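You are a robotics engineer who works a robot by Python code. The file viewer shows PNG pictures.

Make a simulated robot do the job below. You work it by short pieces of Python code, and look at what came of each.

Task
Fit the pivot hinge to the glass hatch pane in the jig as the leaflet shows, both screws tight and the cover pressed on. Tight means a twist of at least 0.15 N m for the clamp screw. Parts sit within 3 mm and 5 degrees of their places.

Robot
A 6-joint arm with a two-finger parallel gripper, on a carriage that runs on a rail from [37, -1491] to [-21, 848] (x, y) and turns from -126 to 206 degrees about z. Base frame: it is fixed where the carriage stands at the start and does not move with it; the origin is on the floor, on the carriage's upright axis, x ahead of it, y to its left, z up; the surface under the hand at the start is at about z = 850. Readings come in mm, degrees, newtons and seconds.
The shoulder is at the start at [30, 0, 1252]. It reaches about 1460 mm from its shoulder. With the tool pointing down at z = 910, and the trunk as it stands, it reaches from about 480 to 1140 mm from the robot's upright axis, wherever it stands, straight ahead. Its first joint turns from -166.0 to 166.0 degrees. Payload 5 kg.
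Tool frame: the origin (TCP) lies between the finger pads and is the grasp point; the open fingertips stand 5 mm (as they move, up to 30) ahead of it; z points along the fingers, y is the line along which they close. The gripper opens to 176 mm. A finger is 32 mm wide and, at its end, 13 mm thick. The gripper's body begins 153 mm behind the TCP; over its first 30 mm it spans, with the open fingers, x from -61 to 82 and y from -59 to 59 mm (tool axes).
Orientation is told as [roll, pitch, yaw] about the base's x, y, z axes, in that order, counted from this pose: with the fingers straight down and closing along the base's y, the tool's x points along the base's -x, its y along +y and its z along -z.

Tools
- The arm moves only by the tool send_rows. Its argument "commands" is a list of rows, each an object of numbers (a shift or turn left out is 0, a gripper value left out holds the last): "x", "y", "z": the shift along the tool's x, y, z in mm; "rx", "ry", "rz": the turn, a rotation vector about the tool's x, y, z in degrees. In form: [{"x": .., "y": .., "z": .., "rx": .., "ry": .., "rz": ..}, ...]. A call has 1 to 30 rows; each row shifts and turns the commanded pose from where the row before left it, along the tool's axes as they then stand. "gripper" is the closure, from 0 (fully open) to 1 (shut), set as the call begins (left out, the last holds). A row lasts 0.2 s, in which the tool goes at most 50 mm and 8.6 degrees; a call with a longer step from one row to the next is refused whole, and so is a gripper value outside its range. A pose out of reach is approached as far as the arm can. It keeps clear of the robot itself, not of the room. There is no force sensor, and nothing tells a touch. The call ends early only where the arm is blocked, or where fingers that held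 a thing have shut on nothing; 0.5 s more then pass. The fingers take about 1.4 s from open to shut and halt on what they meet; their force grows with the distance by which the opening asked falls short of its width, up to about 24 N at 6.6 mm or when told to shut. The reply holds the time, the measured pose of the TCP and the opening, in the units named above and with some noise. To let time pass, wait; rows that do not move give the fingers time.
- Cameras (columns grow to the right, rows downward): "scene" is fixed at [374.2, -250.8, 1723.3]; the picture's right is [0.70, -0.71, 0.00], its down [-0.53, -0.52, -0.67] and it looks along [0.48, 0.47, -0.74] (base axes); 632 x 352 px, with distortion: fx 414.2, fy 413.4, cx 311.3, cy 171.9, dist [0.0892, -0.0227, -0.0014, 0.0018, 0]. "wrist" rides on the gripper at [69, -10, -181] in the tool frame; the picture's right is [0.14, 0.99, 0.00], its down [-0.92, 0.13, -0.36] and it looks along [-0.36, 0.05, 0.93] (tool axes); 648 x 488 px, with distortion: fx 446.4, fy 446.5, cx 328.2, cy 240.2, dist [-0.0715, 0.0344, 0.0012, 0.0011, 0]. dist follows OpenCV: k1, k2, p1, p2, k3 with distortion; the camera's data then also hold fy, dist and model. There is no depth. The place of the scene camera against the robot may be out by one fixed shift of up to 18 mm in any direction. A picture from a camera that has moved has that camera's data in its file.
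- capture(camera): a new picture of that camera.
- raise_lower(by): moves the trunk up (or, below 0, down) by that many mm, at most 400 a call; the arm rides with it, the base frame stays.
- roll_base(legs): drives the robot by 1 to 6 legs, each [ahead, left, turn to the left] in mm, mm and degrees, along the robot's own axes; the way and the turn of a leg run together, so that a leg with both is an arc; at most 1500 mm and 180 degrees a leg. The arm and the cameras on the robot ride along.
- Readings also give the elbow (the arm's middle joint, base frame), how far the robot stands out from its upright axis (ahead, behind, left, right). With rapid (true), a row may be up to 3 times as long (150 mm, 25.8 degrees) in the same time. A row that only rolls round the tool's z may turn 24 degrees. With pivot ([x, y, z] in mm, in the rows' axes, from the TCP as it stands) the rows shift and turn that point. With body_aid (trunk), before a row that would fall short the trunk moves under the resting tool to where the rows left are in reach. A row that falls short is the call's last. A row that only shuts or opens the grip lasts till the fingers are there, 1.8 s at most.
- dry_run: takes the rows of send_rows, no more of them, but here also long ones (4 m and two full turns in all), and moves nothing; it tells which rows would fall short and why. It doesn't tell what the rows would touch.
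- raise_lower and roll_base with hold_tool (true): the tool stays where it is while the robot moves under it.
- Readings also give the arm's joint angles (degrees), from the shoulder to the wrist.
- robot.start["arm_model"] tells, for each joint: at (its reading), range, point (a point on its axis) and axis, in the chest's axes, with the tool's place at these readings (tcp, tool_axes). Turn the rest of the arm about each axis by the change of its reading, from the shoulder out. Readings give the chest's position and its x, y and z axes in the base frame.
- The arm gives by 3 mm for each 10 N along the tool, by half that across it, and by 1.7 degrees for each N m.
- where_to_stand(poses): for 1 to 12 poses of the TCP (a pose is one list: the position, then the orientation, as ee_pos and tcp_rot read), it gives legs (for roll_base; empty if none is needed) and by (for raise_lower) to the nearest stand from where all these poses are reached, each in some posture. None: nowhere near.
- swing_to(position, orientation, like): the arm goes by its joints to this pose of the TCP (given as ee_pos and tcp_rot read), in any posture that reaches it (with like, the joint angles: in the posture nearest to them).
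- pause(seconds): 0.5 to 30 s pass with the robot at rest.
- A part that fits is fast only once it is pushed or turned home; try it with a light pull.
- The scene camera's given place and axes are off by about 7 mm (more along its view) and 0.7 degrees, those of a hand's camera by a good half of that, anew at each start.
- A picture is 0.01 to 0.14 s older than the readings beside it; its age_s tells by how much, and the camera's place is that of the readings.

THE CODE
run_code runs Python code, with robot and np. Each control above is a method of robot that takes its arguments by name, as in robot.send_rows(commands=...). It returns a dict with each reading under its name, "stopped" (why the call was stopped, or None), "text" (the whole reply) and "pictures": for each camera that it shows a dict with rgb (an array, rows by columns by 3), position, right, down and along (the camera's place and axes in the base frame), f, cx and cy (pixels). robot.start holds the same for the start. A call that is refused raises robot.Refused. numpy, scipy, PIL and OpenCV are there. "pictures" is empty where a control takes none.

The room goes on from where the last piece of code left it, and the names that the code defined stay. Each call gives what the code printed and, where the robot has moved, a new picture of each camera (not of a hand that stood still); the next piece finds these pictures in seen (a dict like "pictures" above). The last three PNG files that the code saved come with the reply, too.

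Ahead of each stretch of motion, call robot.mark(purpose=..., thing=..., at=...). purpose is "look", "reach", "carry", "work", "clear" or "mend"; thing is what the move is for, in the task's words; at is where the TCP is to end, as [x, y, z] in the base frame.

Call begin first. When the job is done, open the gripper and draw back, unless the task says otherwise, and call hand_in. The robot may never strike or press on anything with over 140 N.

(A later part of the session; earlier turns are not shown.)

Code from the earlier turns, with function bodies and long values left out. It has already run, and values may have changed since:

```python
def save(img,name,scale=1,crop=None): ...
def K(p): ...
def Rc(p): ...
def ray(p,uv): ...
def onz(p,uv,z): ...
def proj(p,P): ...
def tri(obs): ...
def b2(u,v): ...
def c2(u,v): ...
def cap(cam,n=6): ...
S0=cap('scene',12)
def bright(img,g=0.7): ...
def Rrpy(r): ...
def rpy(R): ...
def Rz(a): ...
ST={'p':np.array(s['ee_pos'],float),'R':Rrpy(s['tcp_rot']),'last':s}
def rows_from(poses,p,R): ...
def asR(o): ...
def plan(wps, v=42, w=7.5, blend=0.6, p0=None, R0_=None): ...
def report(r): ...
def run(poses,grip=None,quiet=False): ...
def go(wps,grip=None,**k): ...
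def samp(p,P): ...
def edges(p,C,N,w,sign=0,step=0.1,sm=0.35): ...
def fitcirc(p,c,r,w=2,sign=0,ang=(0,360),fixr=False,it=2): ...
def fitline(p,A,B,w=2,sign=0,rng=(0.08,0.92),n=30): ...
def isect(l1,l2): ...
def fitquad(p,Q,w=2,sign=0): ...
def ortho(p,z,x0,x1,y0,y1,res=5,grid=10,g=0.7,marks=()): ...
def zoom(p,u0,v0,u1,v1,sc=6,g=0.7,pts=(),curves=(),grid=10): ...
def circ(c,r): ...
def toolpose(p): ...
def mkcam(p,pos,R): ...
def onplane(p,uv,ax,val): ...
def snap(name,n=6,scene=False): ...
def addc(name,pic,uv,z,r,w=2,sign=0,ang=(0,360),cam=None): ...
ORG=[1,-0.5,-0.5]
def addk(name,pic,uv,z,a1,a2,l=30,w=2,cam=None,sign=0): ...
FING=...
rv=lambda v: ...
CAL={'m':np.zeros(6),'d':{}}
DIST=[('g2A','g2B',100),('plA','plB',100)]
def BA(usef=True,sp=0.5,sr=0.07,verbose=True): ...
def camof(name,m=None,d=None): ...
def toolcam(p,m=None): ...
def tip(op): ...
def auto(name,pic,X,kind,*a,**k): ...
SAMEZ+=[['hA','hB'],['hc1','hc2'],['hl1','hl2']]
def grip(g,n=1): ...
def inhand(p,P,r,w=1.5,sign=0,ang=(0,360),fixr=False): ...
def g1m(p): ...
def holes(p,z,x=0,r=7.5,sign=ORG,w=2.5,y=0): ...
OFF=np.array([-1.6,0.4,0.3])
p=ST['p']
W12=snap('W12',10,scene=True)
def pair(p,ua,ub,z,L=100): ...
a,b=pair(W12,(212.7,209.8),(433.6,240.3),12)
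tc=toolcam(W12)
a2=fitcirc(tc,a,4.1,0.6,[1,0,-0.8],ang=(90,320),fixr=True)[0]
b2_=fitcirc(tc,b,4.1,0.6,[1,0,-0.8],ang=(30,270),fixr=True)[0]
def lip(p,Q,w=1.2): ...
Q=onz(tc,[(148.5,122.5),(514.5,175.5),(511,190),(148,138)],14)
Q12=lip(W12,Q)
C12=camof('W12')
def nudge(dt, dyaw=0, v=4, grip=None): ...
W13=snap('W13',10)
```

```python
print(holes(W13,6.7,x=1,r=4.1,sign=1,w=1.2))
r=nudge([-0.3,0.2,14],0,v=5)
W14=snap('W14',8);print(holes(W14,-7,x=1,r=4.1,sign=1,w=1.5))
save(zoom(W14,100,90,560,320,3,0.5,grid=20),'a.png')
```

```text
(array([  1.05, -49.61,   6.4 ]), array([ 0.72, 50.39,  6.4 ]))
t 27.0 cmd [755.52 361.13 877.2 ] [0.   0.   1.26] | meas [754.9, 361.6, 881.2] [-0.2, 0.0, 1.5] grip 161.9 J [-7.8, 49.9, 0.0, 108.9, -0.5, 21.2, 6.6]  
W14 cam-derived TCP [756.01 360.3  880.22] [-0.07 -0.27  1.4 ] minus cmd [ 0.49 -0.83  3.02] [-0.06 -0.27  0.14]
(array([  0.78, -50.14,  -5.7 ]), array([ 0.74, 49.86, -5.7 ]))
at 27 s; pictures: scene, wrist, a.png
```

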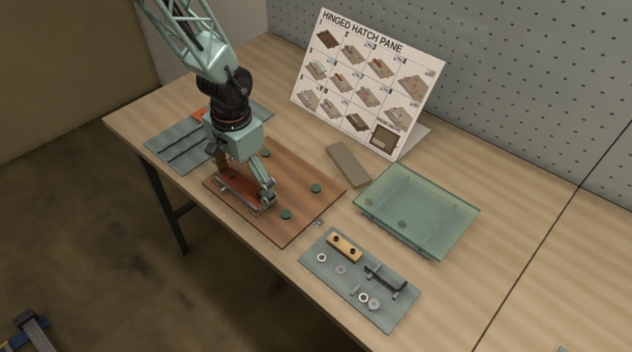

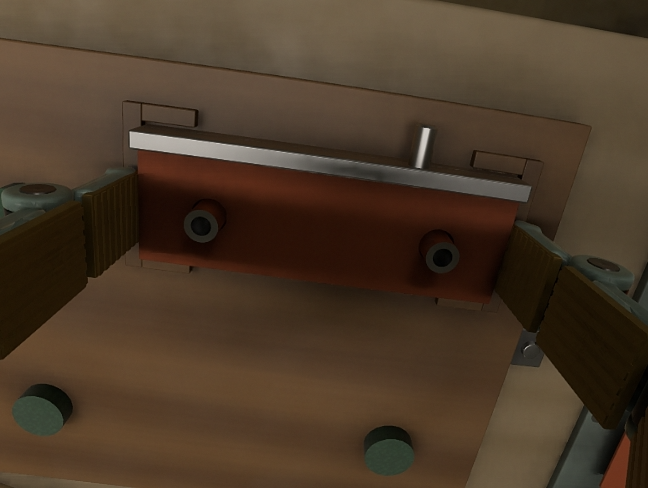

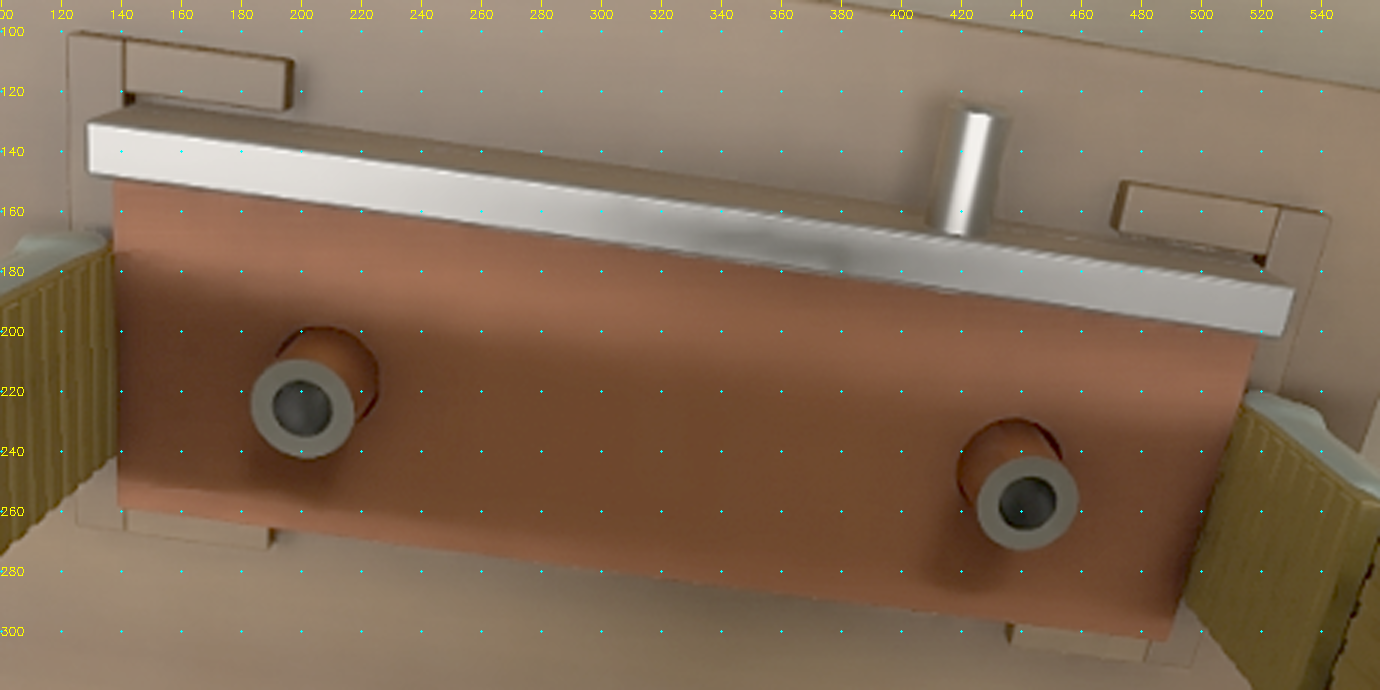

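```python
robot.mark(purpose='clear',thing='first gasket',at=[752,330,930])
grip(0.0)
W15=snap('W15',8);a,b=holes(W15,-7,x=1,r=4.1,sign=1,w=2);print(a,b)
tc=toolcam(W15);m=(a+b)/2
for dz in (16,):
    z=m[2]+dz
    l1=fitline(tc,[m[0]+22,m[1]-81,z],[m[0]-22,m[1]-81,z],2,ORG);l2=fitline(tc,[m[0]-22,m[1]+81,z],[m[0]+22,m[1]+81,z],2,ORG)
    print(l1,l2)
save(zoom(W15,100,90,560,320,3,0.5,grid=20),'a.png')
```

```text
t 27.9 cmd [755.52 361.13 877.2 ] [0.   0.   1.26] | meas [755.1, 361.8, 877.2] [0.1, 0.1, 1.6] grip 176.0 J [-7.7, 50.1, 0.0, 108.9, 0.4, 21.1, 5.6]  
W15 cam-derived TCP [756.44 361.56 878.41] [ 0.12 -0.08  1.54] minus cmd [0.93 0.43 1.21] [ 0.12 -0.07  0.28]
[  0.69 -49.78  -8.14] [ 0.74 50.22 -8.14]
(array([ 22.72, -83.43,   7.86]), array([-21.28, -83.2 ,   7.86]), np.float64(0.3369083500076128)) (array([-21.28,  82.8 ,   7.86]), array([22.72, 83.12,  7.86]), np.float64(0.3372336542341901))
at 28 s; pictures: scene, wrist, a.png
```

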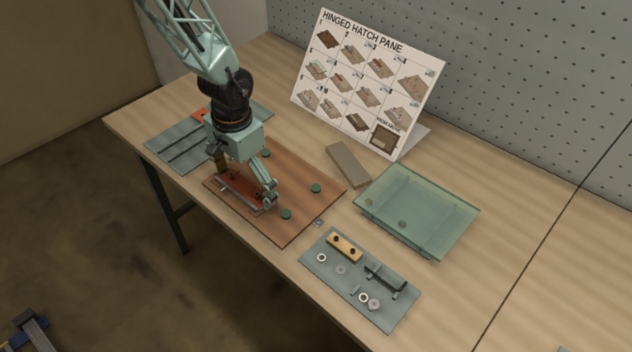

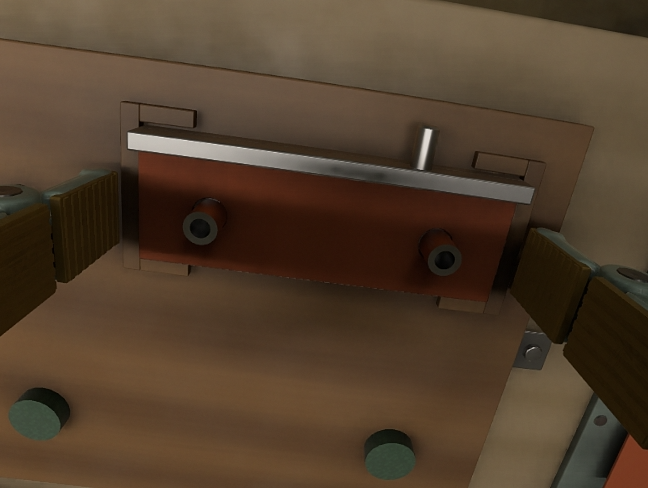

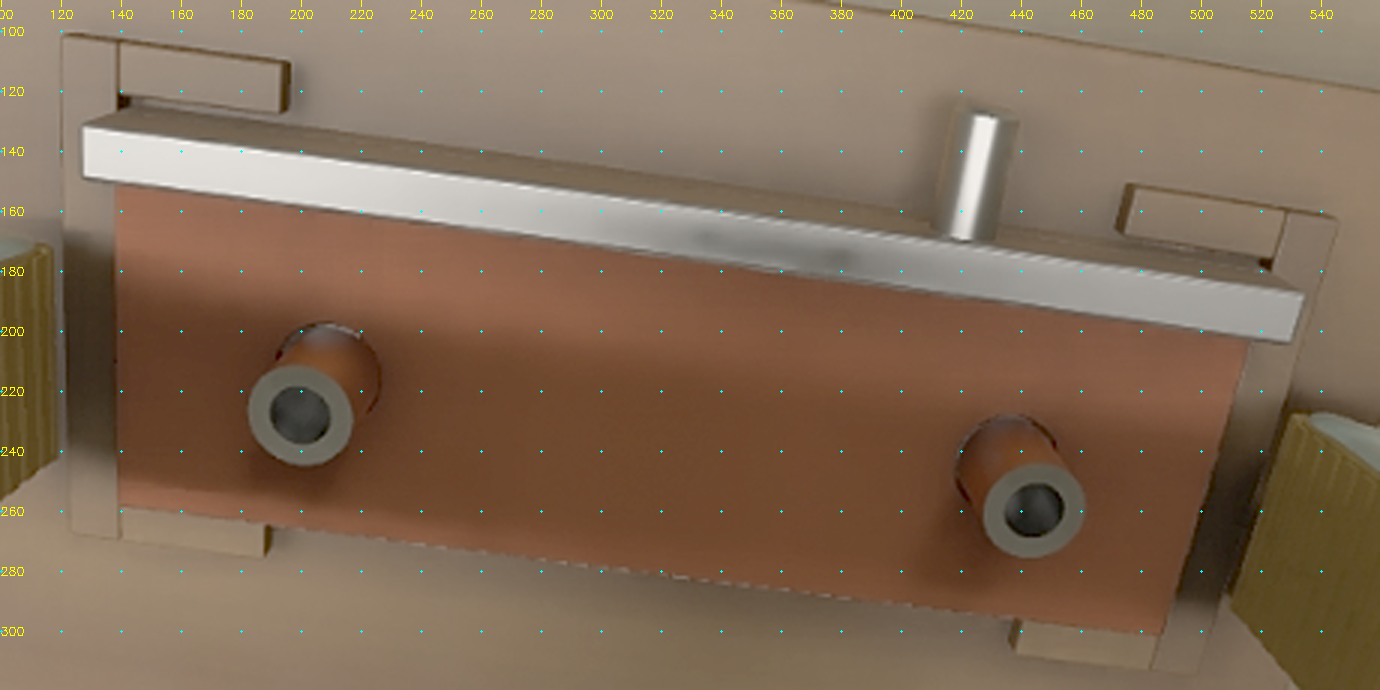

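```python
N_ORG=[-1,0.5,0.5]
l1=fitline(tc,[m[0]+22,m[1]-81,z],[m[0]-22,m[1]-81,z],2,ORG and N_ORG);l2=fitline(tc,[m[0]-22,m[1]+81,z],[m[0]+22,m[1]+81,z],2,N_ORG);print(l1,l2)
_tip=tip
def tip(op): return _tip(op)+1.2
C0=camof('W0');C1=camof('W1')
save(ortho(C0,864,690,840,-150,130,5),'a.png');save(zoom(S0,295,220,425,340,9),'b.png')
```

```text
(array([ 22.72, -80.95,   7.86]), array([-21.28, -80.86,   7.86]), np.float64(0.029586347990916098)) (array([-21.28,  80.46,   7.86]), array([22.72, 80.53,  7.86]), np.float64(0.02791113301932241))
at 28 s; pictures: a.png, b.png
```

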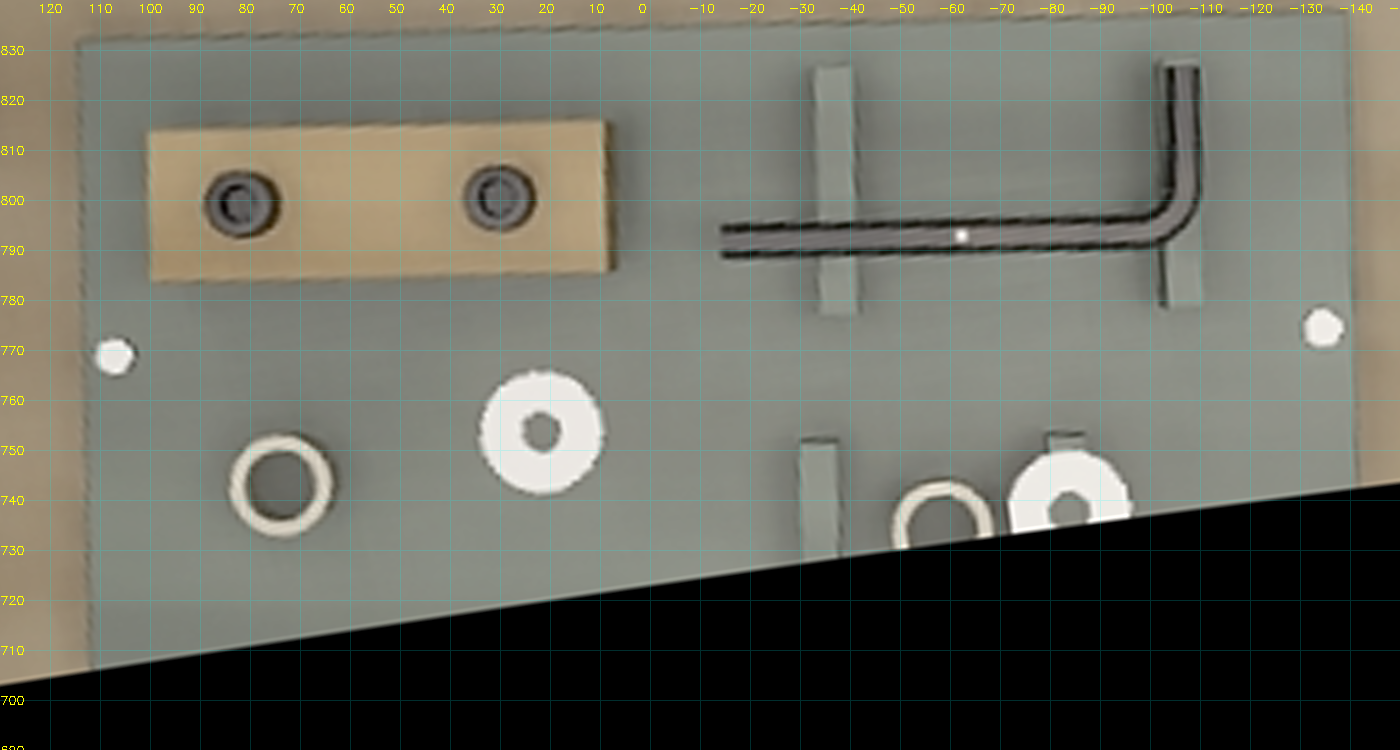

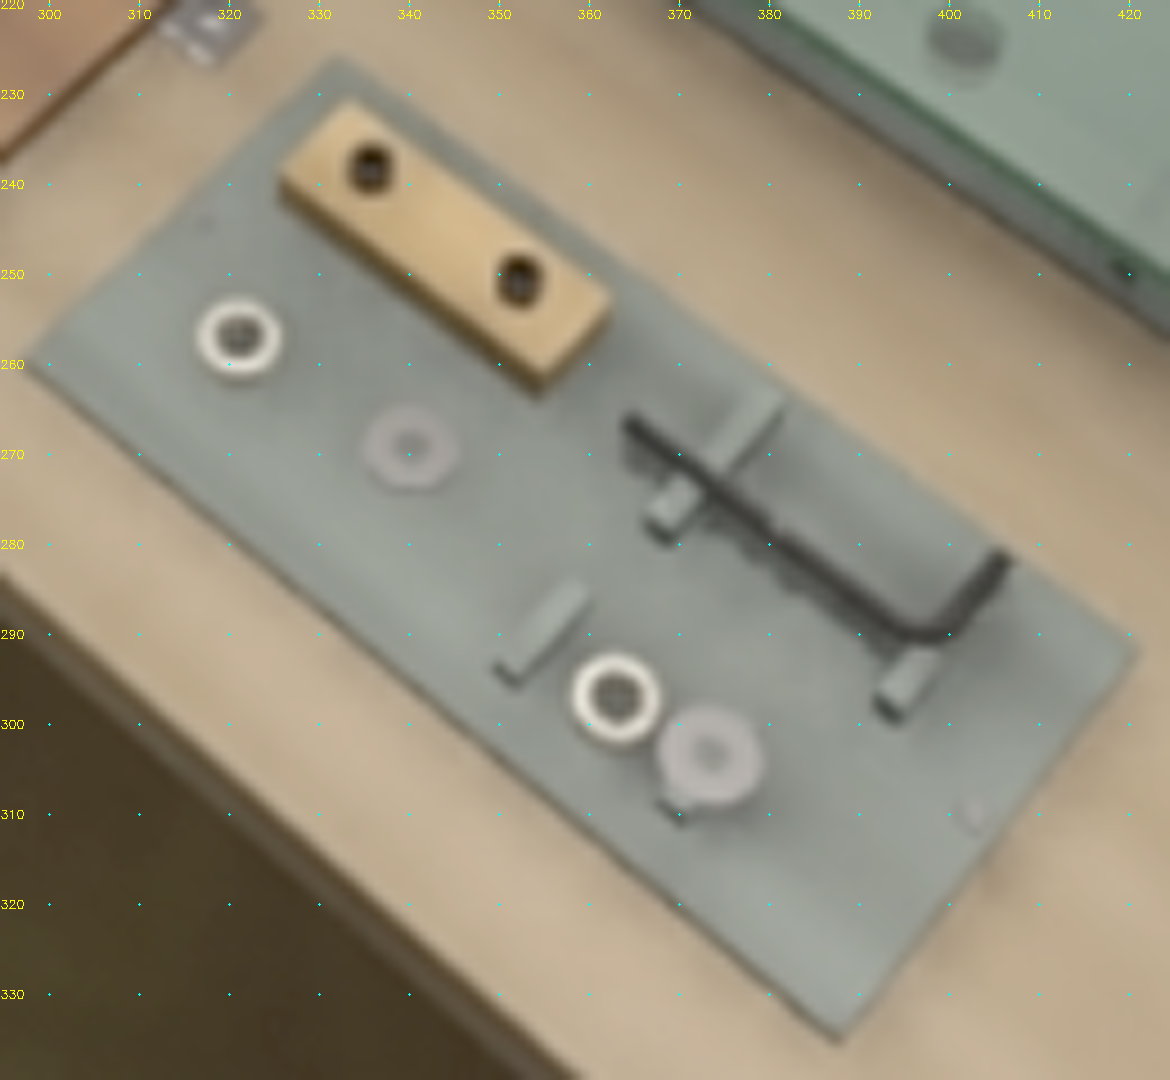

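```python
def G(op): return 1-(op+0.3)/176.
def go2(wps,k,g1,g2,**kw):
    P=plan(wps,**kw);run(P[:k],g1,quiet=True);return run(P[k:],g2)
OFF=np.array([-0.5,0.4,0.5])
robot.mark(purpose='reach',thing='first bush',at=[743,74,887])
p=ST['p']
go([([p[0]-2,p[1]-25,935],None,30)])
W16=snap('W16',6)
r=go([(np.array([743,100,935])-OFF,[0,0,1.3]),(np.array([743,73.7,912])-OFF,None,25)],grip=G(38))
W17=snap('W17',8,scene=True);C17=camof('W17')
save(zoom(W17,230,130,420,320,6),'a.png')
```

```text
t 29.2 cmd [753.52 336.13 935.  ] [0.   0.   1.26] | meas [752.9, 336.8, 936.7] [0.2, 0.0, 1.6] grip 176.0 J [-5.7, 45.3, 0.0, 109.7, 0.5, 24.9, 3.5]  
W16 cam-derived TCP [752.54 337.23 935.64] [ 0.17 -0.01  1.49] minus cmd [-0.98  1.1   0.64] [ 0.17 -0.    0.23]
t 31.4 cmd [743.5  73.3 911.5] [0.  0.  1.3] | meas [743.8, 74.7, 912.1] [0.1, -0.1, 1.4] grip 38.7 J [14.7, 47.7, 0.0, 108.1, 0.2, 24.2, -16.4]  
W17 cam-derived TCP [743.28  74.03 911.32] [ 0.17 -0.08  1.4 ] minus cmd [-0.22  0.73 -0.18] [ 0.17 -0.07  0.1 ]
at 31 s; pictures: scene, wrist, a.png
```

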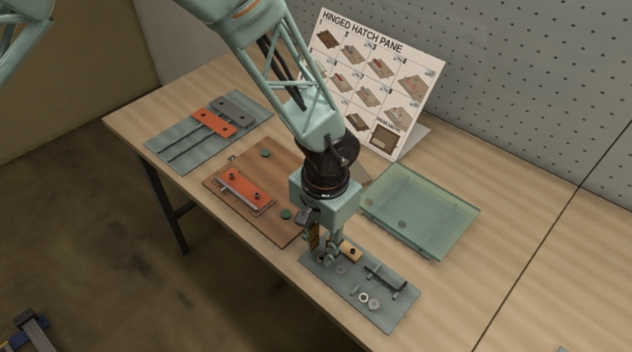

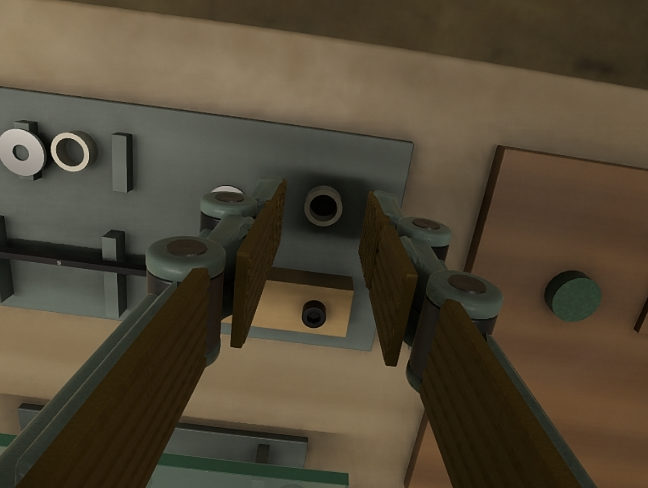

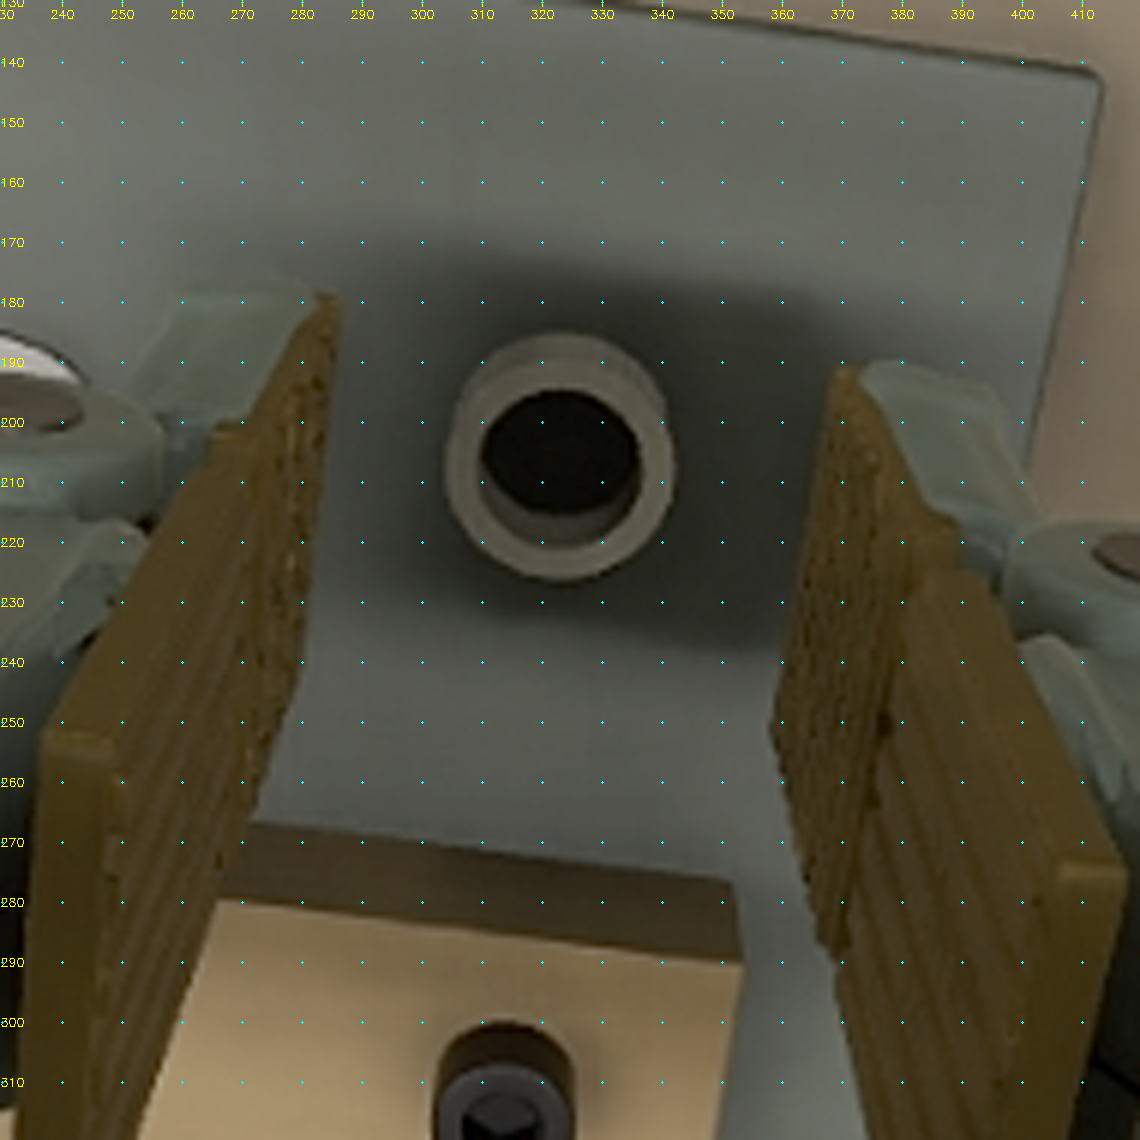

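```python
z=862
c0=onz(C17,(323,207.8),z)
print(fitcirc(C17,c0,10.2,1,-1,ang=(-100,100)),fitcirc(C17,c0,7.3,0.8,1,ang=(-180,180)),fitcirc(C17,[c0[0],c0[1],854],7.3,0.8,1,ang=(-60,60),fixr=True))
for pc in ('W0','W17'):
    auto('bushA',pc,[743,73.9,862],'c',7.3,1.2,1)
auto('pad1','W17',CAL['X']['pad1'],'c',14,2,[1,-1.3,0])
for n in ('pad2','pad3'):
    for pc in ('W15','W16'): auto(n,pc,CAL['X'][n],'c',14,2.5,[1,-1.3,0])
auto('pad3','W8',CAL['X']['pad3']+[1.5,0.6,0],'c',14,2.5,[1,-1.3,0])
for pc in ('W15','W16','W8'):
    auto('bA',pc,[754.8,311.6,886],'c',4.1,1.8,1);auto('bB',pc,[752.4,411.6,886],'c',4.1,1.8,1)
auto('dot2','W15',CAL['X']['dot2'],'c',3.8,1.5)
save(zoom(W17,0,100,150,330,6),'a.png');save(bright(W16['rgb']),'b.png',2)
```

```text
(array([744.63,  73.85, 862.  ]), np.float64(9.996695557141019), np.float64(0.031862084111002)) (array([744.69,  73.86, 862.  ]), np.float64(7.28691250697666), np.float64(0.032848725305616444)) (array([744.22,  73.78, 854.  ]), 7.3, np.float64(0.04923808794198026))
bushA W0 [742.6   74.44 862.  ] r 7.25 e 0.07 moved [ 0.63 -0.35]
bushA W17 [744.69  73.86 862.  ] r 7.29 e 0.04 moved [-0.59  3.04]
pad1 W17 [771.9  221.99 869.99] r 13.89 e 0.05 moved [-1.42  1.64]
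pad2 W15 [888.47 224.71 869.97] r 13.91 e 0.05 moved [0.67 4.26]
pad2 W16 [885.25 225.04 869.97] r 13.84 e 0.07 moved [ 0.68 -0.24]
pad3 W15 [883.69 419.79 869.97] r 13.91 e 0.06 moved [-1.2   3.59]
pad3 W16 [880.62 419.4  869.97] r 13.84 e 0.09 moved [-0.52 -0.48]
pad3 W8 [882.52 420.04 869.97] r 13.83 e 0.10 moved [-0.18 -0.72]
bA W15 [757.26 311.65 886.  ] r 4.12 e 0.02 moved [-0.28  5.77]
bB W15 [754.59 411.95 886.  ] r 4.11 e 0.03 moved [-0.53  4.97]
bA W16 [754.67 311.89 886.  ] r 4.13 e 0.05 moved [ 0.59 -0.16]
bB W16 [752.15 411.9  886.  ] r 4.10 e 0.04 moved [ 0.65 -0.34]
bA W8 [754.67 311.37 886.  ] r 4.15 e 0.04 moved [ 0.41 -0.53]
bB W8 [752.52 411.48 886.  ] r 4.07 e 0.03 moved [-0.21 -0.24]
dot2 W15 [850.13 540.31 854.88] r 4.04 e 0.12 moved [-2.03  2.52]
at 31 s; pictures: a.png, b.png
```

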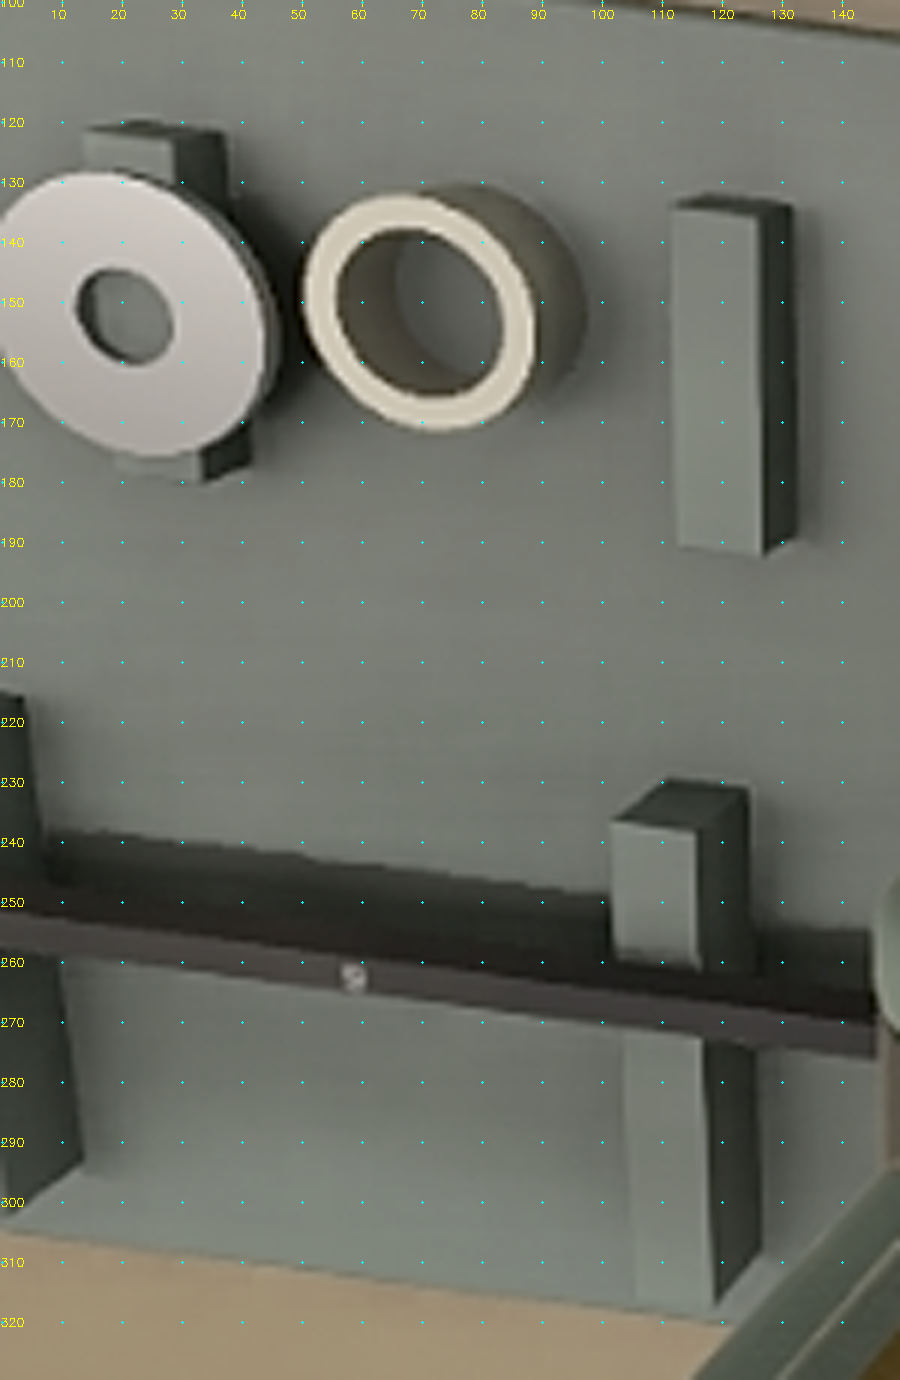

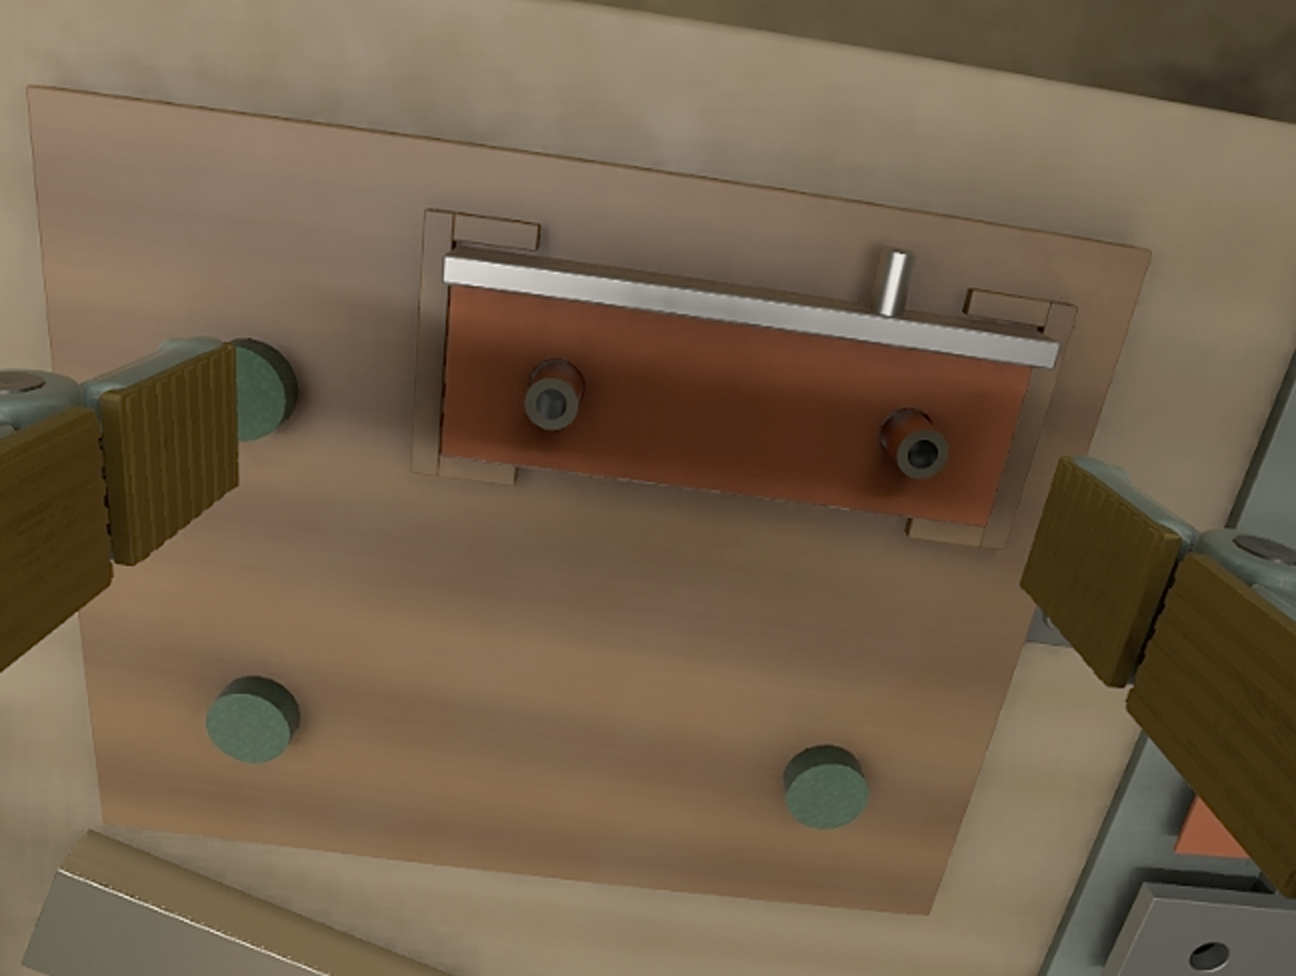

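```python
addc('bushB','W17',np.array([69.5,151.8]),863,7.3,1.2,1,cam=C17);auto('bushB','W0',[734.3,-58.7,863.5],'c',7.3,1,1,(-100,110))
addc('washerB','W17',np.array([20.3,152.3]),866,4.2,1,1,cam=C17);auto('washerB','W0',[737.7,-84,866],'c',12,1,-1,(-85,105))
SAMEZ+=[['bA','bB'],['bushA','bushB']];DIST.append(('bA','bB',100))
nn=(np.nan,np.nan)
FING[38.7]=[(286.3,179.5),(279.5,242),nn,nn,(368.5,191),(358,251.5),nn,nn]
BA(True,sp=0.8,sr=0.1)
C17=camof('W17');print(C17['tcp'],C17['Rt'].T@(CAL['X']['bushA']-C17['tcp']))
```

```text
bushB W17 [735.45 -58.53 863.  ] r 7.26 e 0.03 moved [0.04 0.11]
bushB W0 [733.73 -58.53 863.5 ] r 7.23 e 0.07 moved [ 0.26 -0.62]
washerB W17 [738.71 -82.22 866.  ] r 4.14 e 0.03 moved [0.07 0.  ]
washerB W0 [738.02 -83.76 866.  ] r 12.02 e 0.10 moved [0.21 0.4 ]
mount [-4.1   2.22 -0.   -0.1   0.31 -0.09] sd [0.32 0.26 4.   0.06 0.08 0.06] rms px 0.10559181143859864 finger 1.129239706036534 hw,pl,dw [15.66 41.62  0.98] tips {38.7: 28.44, 84.0: 27.71, 131.8: 19.46, 176.1: 4.1}
W0 [ 0.97 -0.25 -0.14 -0.01 -0.1  -0.01]
W1 [ 0.02  0.27 -0.08  0.06 -0.02  0.  ]
W15 [-2.24  0.15 -0.13  0.02 -0.02 -0.03]
W16 [-0.07 -0.07  0.44  0.02 -0.1   0.03]
W17 [-0.65  0.15  0.5  -0.01  0.01 -0.01]
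W2 [ 1.45  0.24 -0.06  0.   -0.14  0.02]
W3 [-0.29 -0.75  0.41  0.01 -0.01 -0.09]
W4 [ 0.99 -1.51  0.1   0.02  0.01 -0.07]
W8 [ 0.45  0.21 -0.43 -0.02  0.15  0.03]
W9 [-1.16  1.48 -0.62 -0.04  0.03  0.01]
bA [755.24 312.01 886.63]; bB [752.77 412.01 886.35]; bushA [744.25  74.1  863.95]; bushB [735.42 -58.04 863.89]; dot1 [769.38 110.53 854.84]; dot2 [848.98 541.31 854.74]; g1A [787.54 582.55 866.03]; g1B [784.65 682.51 866.02]; g1c1 [763.47 550.89 865.96]; g1c2 [813.52 552.29 866.02]; g1c3 [758.79 712.56 865.96]; g2A [864.91 583.28 866.  ]; g2B [859.4  683.07 865.99]; g2c1 [841.6  551.01 865.96]; g2c2 [891.74 553.77 865.88]; hA [704.4  579.08 890.69]; hB [704.94 679.05 890.69]; hc1 [729.57 547.36 871.01]; hc2 [730.28 710.43 871.  ]; jigNL [690.24 471.68 859.17]; pad1 [771.95 222.68 870.35]; pad2 [886.58 225.16 870.27]; pad3 [881.87 420.11 870.44]; plA [932.93 581.37 872.01]; plB [930.5  681.24 872.01]; tabL [810.46 485.9  855.24]; tabR [818.84 152.01 855.19]; tray2c [833.09 118.92 854.86]; washerA [754.19  23.39 855.95]; washerB [739.44 -83.44 864.17]; 
[742.63  74.18 911.82] [-1.56 -0.25 47.88]
at 31 s; pictures: none, as the robot has not moved
```

```python
r=nudge([-1.56,-0.25,24.9],v=11)
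W18=snap('W18',4);print(inhand(W18,[0,0,23],7.3,2,1),inhand(W18,[0,0,23],10,1.5,-1,ang=(100,260)))
r=grip(1.0)
W19=snap('W19',4);print(inhand(W19,[0,0,23],7.3,2,1))
assert 15<r['grip_width']<22
robot.mark(purpose='carry',thing='first bush',at=[753,412,904])
p=ST['p'];bB=CAL['X']['bB'];bA=CAL['X']['bA']
r=go([([p[0],p[1],945],None,25),(np.array([bB[0],bB[1],945])-OFF,None),(np.array([bB[0],bB[1],925])-OFF,None,12)])
W20=snap('W20',10)
save(zoom(W20,270,160,380,270,9,0.5),'a.png');save(zoom(W19,270,160,380,270,9,0.5),'b.png')
```

```text
t 32.5 cmd [745.07  73.09 886.6 ] [0.  0.  1.3] | meas [744.4, 73.7, 887.3] [-0.1, 0.0, 1.2] grip 38.7 J [14.6, 49.7, 0.0, 107.9, -0.3, 22.4, -15.9]  
W18 cam-derived TCP [743.92  72.8  887.11] [-0.09 -0.02  1.4 ] minus cmd [-1.15 -0.29  0.51] [-0.09 -0.02  0.1 ]
(array([-0.91,  0.37, 23.  ]), np.float64(7.258572524707668), np.float64(0.05024348728509942)) (array([-0.87,  0.37, 23.  ]), np.float64(9.917846713011102), np.float64(0.02832820565318883))
t 33.3 cmd [745.07  73.09 886.6 ] [0.  0.  1.3] | meas [744.5, 73.6, 887.4] [-0.1, 0.0, 1.2] grip 19.5 J [14.6, 49.7, 0.0, 107.9, -0.3, 22.3, -15.9]  
W19 cam-derived TCP [744.02  72.78 887.15] [-0.1  -0.05  1.4 ] minus cmd [-1.05 -0.31  0.55] [-0.1  -0.06  0.1 ]
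(array([-0.79, -0.15, 23.  ]), np.float64(7.2288626007279095), np.float64(0.05813139416785873))
t 36.6 cmd [753.27 411.61 924.5 ] [0.  0.  1.3] | meas [754.0, 412.2, 926.0] [0.0, 0.0, 1.3] grip 19.5 J [-11.7, 46.7, 0.0, 108.1, -0.1, 25.2, 10.2]  
W20 cam-derived TCP [754.31 412.92 924.96] [ 0.01 -0.05  1.4 ] minus cmd [1.03 1.3  0.46] [ 0.01 -0.05  0.1 ]
at 37 s; pictures: scene, wrist, a.png, b.png
```

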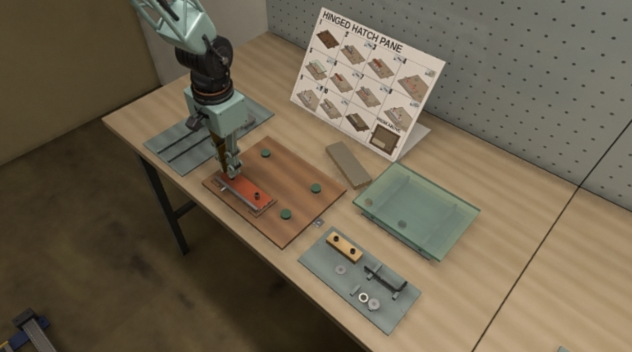

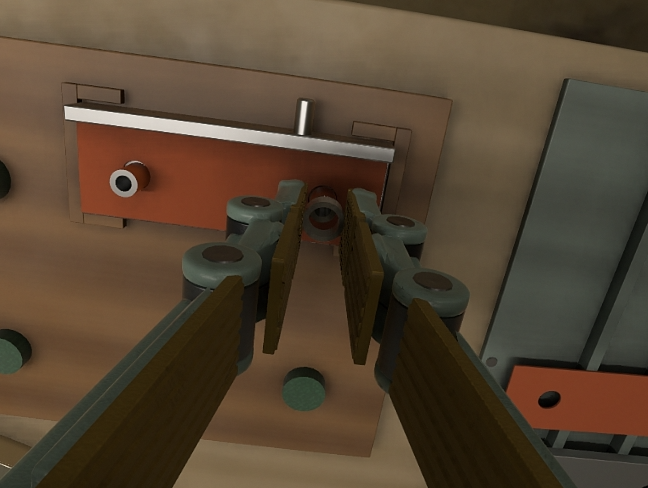

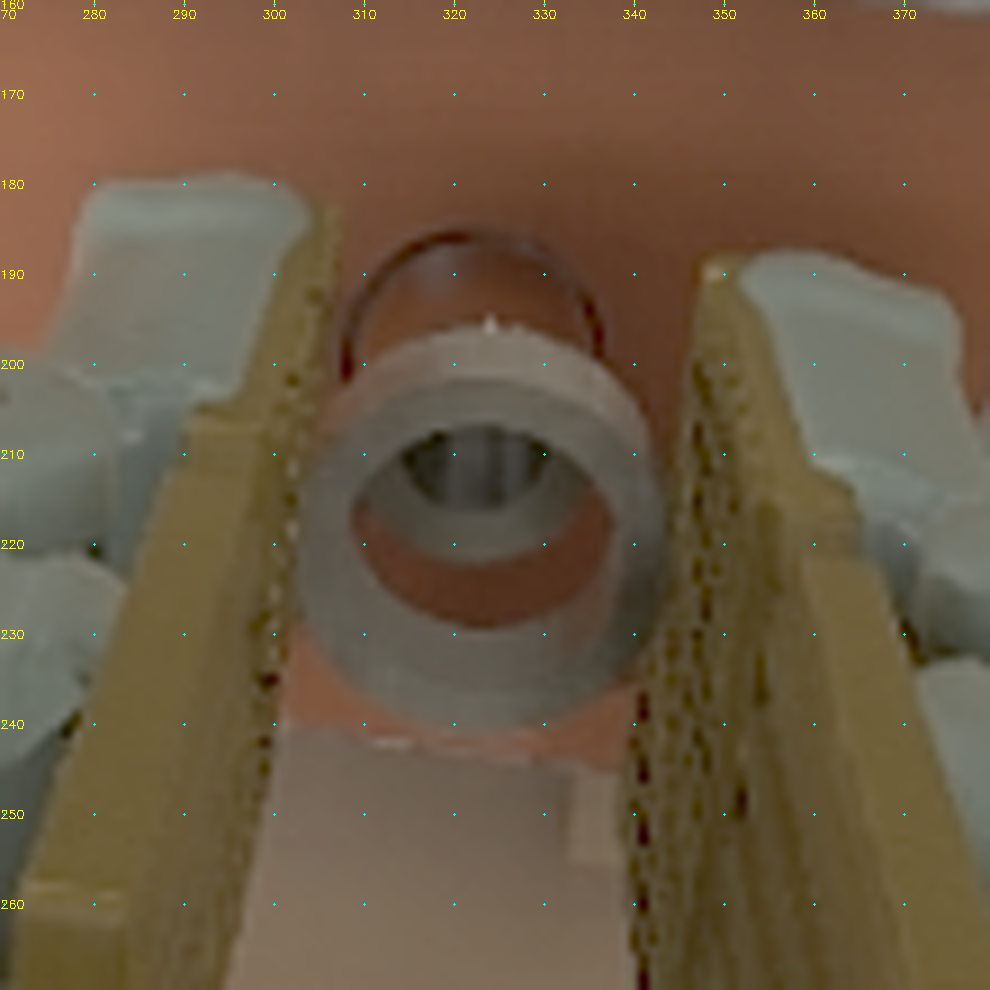

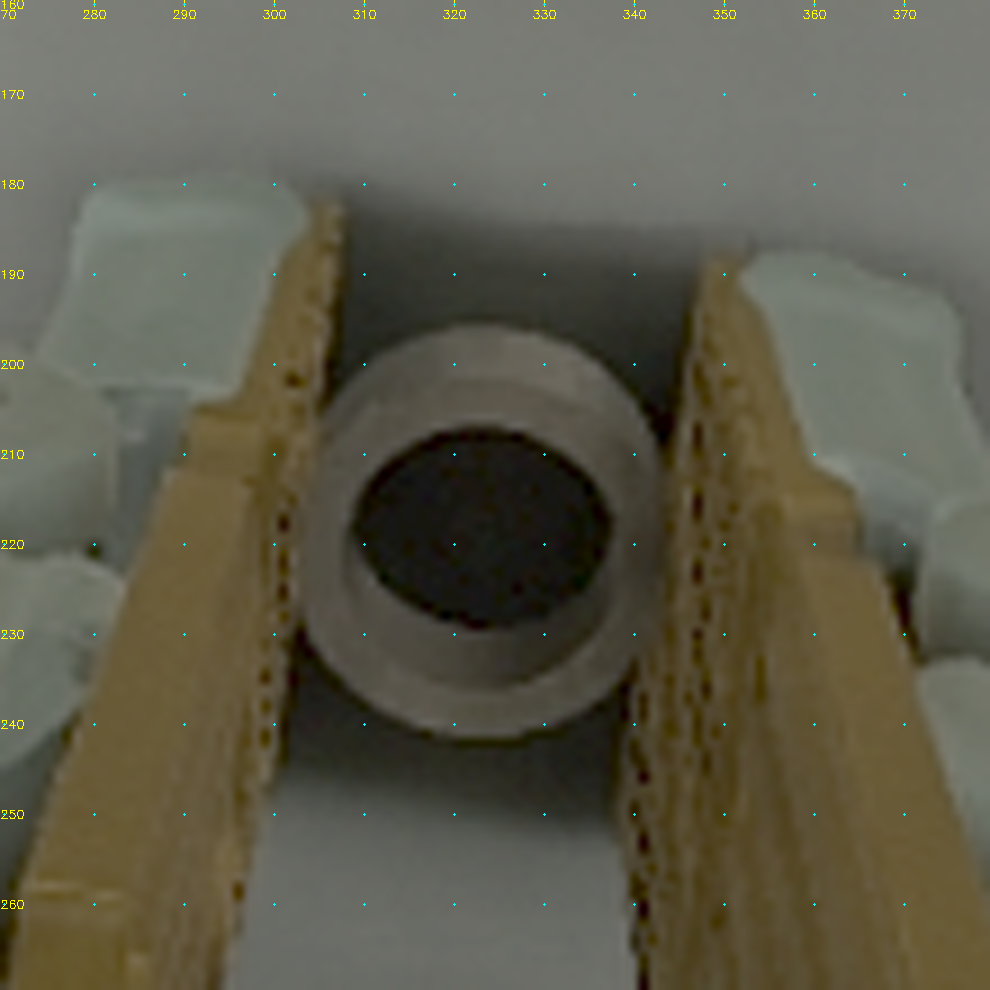

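```python
tc=toolcam(W20)
a=fitcirc(tc,onz(tc,(124,184),38.5),4.1,1,1);b=fitcirc(tc,onz(tc,(322.3,208),38.5),7,0.8,ORG,ang=(115,245),fixr=True);b1=fitcirc(tc,b[0],4.1,0.5,[1,0.5,-1],ang=(110,250),fixr=True)
print(a,b,b1)
A_,B_=pair(W20,proj(tc,a[0]),proj(tc,b[0]),38);print(A_,B_)
zt=23.7
print(fitcirc(tc,[-1,-0.15,zt+9.6],7.3,0.7,N_ORG,ang=(115,245),fixr=True),fitcirc(tc,[-1,-0.15,zt+9.6],10,0.7,ORG,ang=(-65,65),fixr=True),inhand(W19,[-1,-0.15,zt],7.3,0.7,1),inhand(W19,[-1,-0.15,zt],10,0.7,-1,ang=(120,240),fixr=True))
```

```text
(array([   0.46, -100.8 ,   38.5 ]), np.float64(4.04379314931573), np.float64(0.024745327886493307)) (array([ 0.81, -0.88, 38.5 ]), 7, np.float64(0.07778696270503493)) (array([ 0.75, -0.91, 38.5 ]), 4.1, np.float64(0.05129198749173369))
[   0.41 -100.87   38.68] [ 0.75 -0.87 38.68]
(array([-0.97, -0.02, 33.3 ]), 7.3, np.float64(0.05210609883388795)) (array([-1.16,  0.02, 33.3 ]), 10, np.float64(0.2867649938583732)) (array([-1.03, -0.15, 23.7 ]), np.float64(7.261634653608561), np.float64(0.058810527427535675)) (array([-0.95, -0.09, 23.7 ]), 10, np.float64(0.03406770255509617))
at 37 s; pictures: none, as the robot has not moved
```

```python
r=nudge([1.75,-0.82,4.0],v=3.5)
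W21=snap('W21',8);tc=toolcam(W21)
def bosses(p,z,x,y,which):
    tc=toolcam(p);sg=-1 if which=='B' else 1
    a=fitcirc(tc,[x+0.35*sg,y+100*sg,z],4.1,1.5,1);b=fitcirc(tc,a[0]+[-0.35*sg,-100*sg,0],4.1,0.7,[1,0.5,-1],ang=(100,260),fixr=True)
    A_,B_=pair(p,proj(tc,a[0]),proj(tc,b[0]),z);print(a,b,'\nfree',A_,'target',B_);return B_
B_=bosses(W21,34.7,-1,0,'B')
save(zoom(tc,270,160,380,270,9,0.5,curves=[circ(B_,7)]),'a.png')
```

```text
t 37.6 cmd [751.54 410.75 920.5 ] [0.  0.  1.3] | meas [751.6, 411.7, 920.6] [-0.1, 0.0, 1.3] grip 19.5 J [-11.6, 47.0, 0.0, 108.4, -0.3, 24.6, 10.3]  
W21 cam-derived TCP [752.41 412.44 920.49] [-0.08 -0.08  1.39] minus cmd [ 0.87  1.69 -0.01] [-0.07 -0.08  0.09]
(array([ -1.97, -99.88,  34.7 ]), np.float64(4.072491100902336), np.float64(0.022724693151846775)) (array([-1.78,  0.44, 34.7 ]), 4.1, np.float64(0.10987813132094204)) 
free [ -1.76 -99.59  34.05] target [-1.57  0.41 34.05]
at 38 s; pictures: scene, wrist, a.png
```

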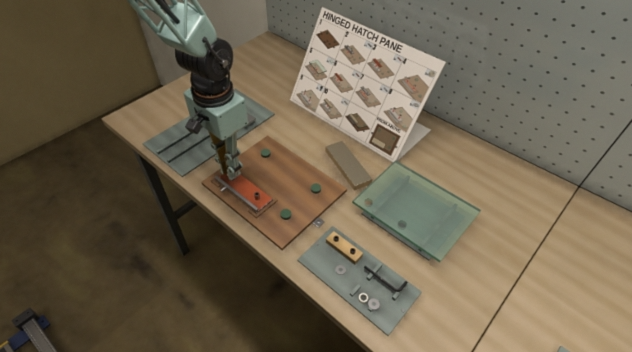

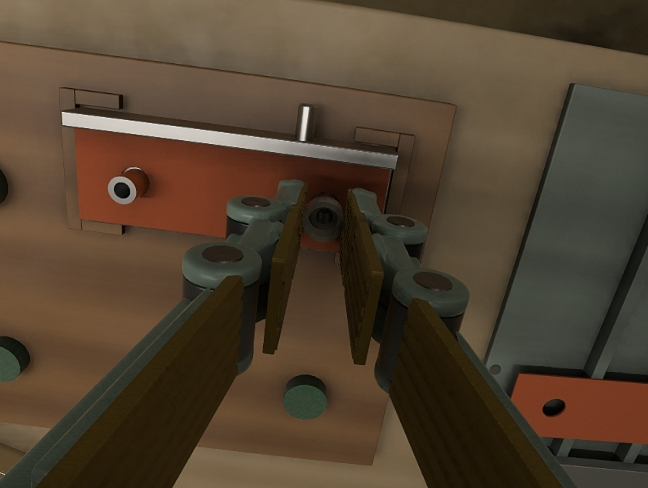

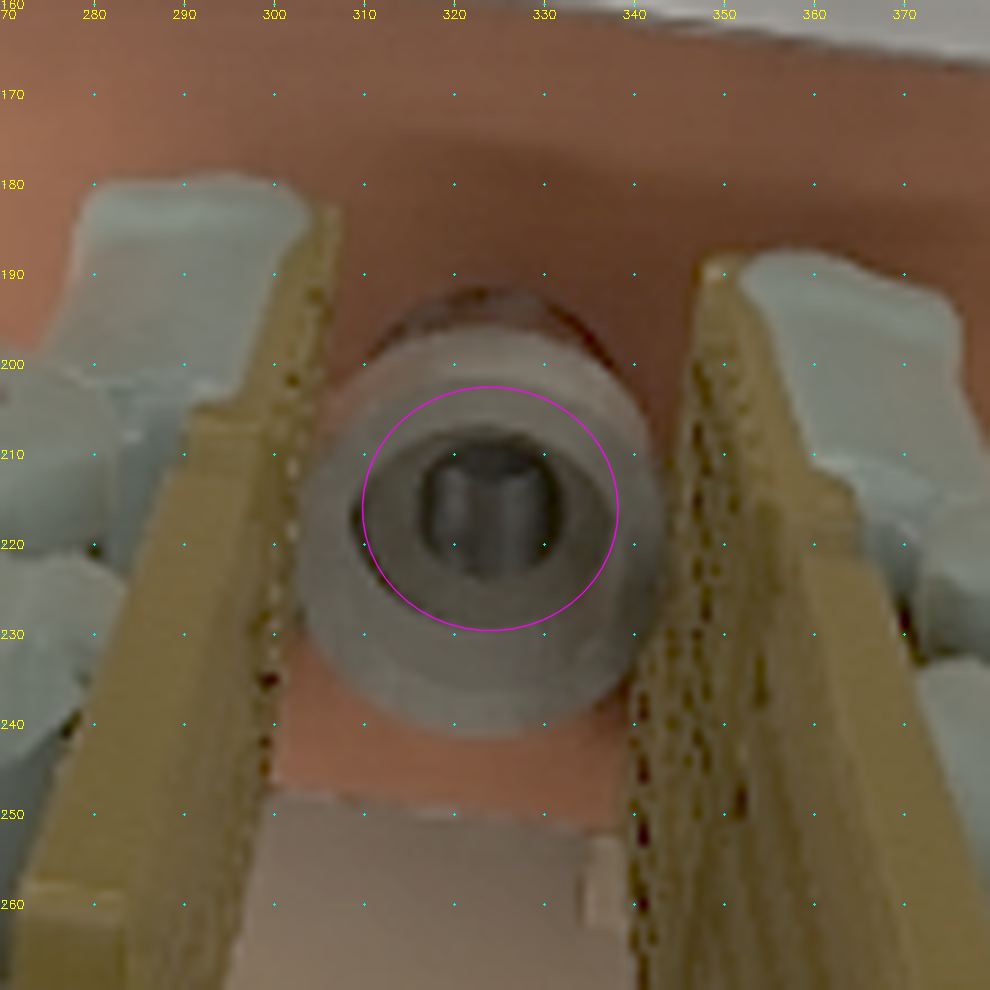

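```python
def steps(L,grip=None):
    P=[];p=ST['p'];R=ST['R']
    for d in L: p=p+R@np.array(d,float);P.append((p,R))
    return run(P,grip)
r=steps([[-0.55,0.45,0.4],[0,0,1.3],[0,0,2.3]])
W22=snap('W22',8);tc=toolcam(W22)
B_=bosses(W22,30.2,-1,0,'B')
save(zoom(tc,270,160,380,270,9,0.5),'a.png')
```

```text
t 38.6 cmd [752.08 411.22 916.5 ] [0.  0.  1.3] | meas [751.0, 411.9, 918.7] [-0.1, 0.0, 1.2] grip 19.5 J [-11.7, 47.2, 0.0, 108.3, -0.3, 24.5, 10.4]  
W22 cam-derived TCP [752.05 411.86 918.18] [-0.09  0.01  1.29] minus cmd [-0.03  0.65  1.68] [-0.09  0.   -0.01]
(array([ -0.86, -99.52,  30.2 ]), np.float64(4.034233239149075), np.float64(0.028347014529467973)) (array([-0.64, -0.09, 30.2 ]), 4.1, np.float64(0.049941035366999564)) 
free [  -1.24 -100.05   31.38] target [-1.02 -0.05 31.38]
at 39 s; pictures: scene, wrist, a.png
```

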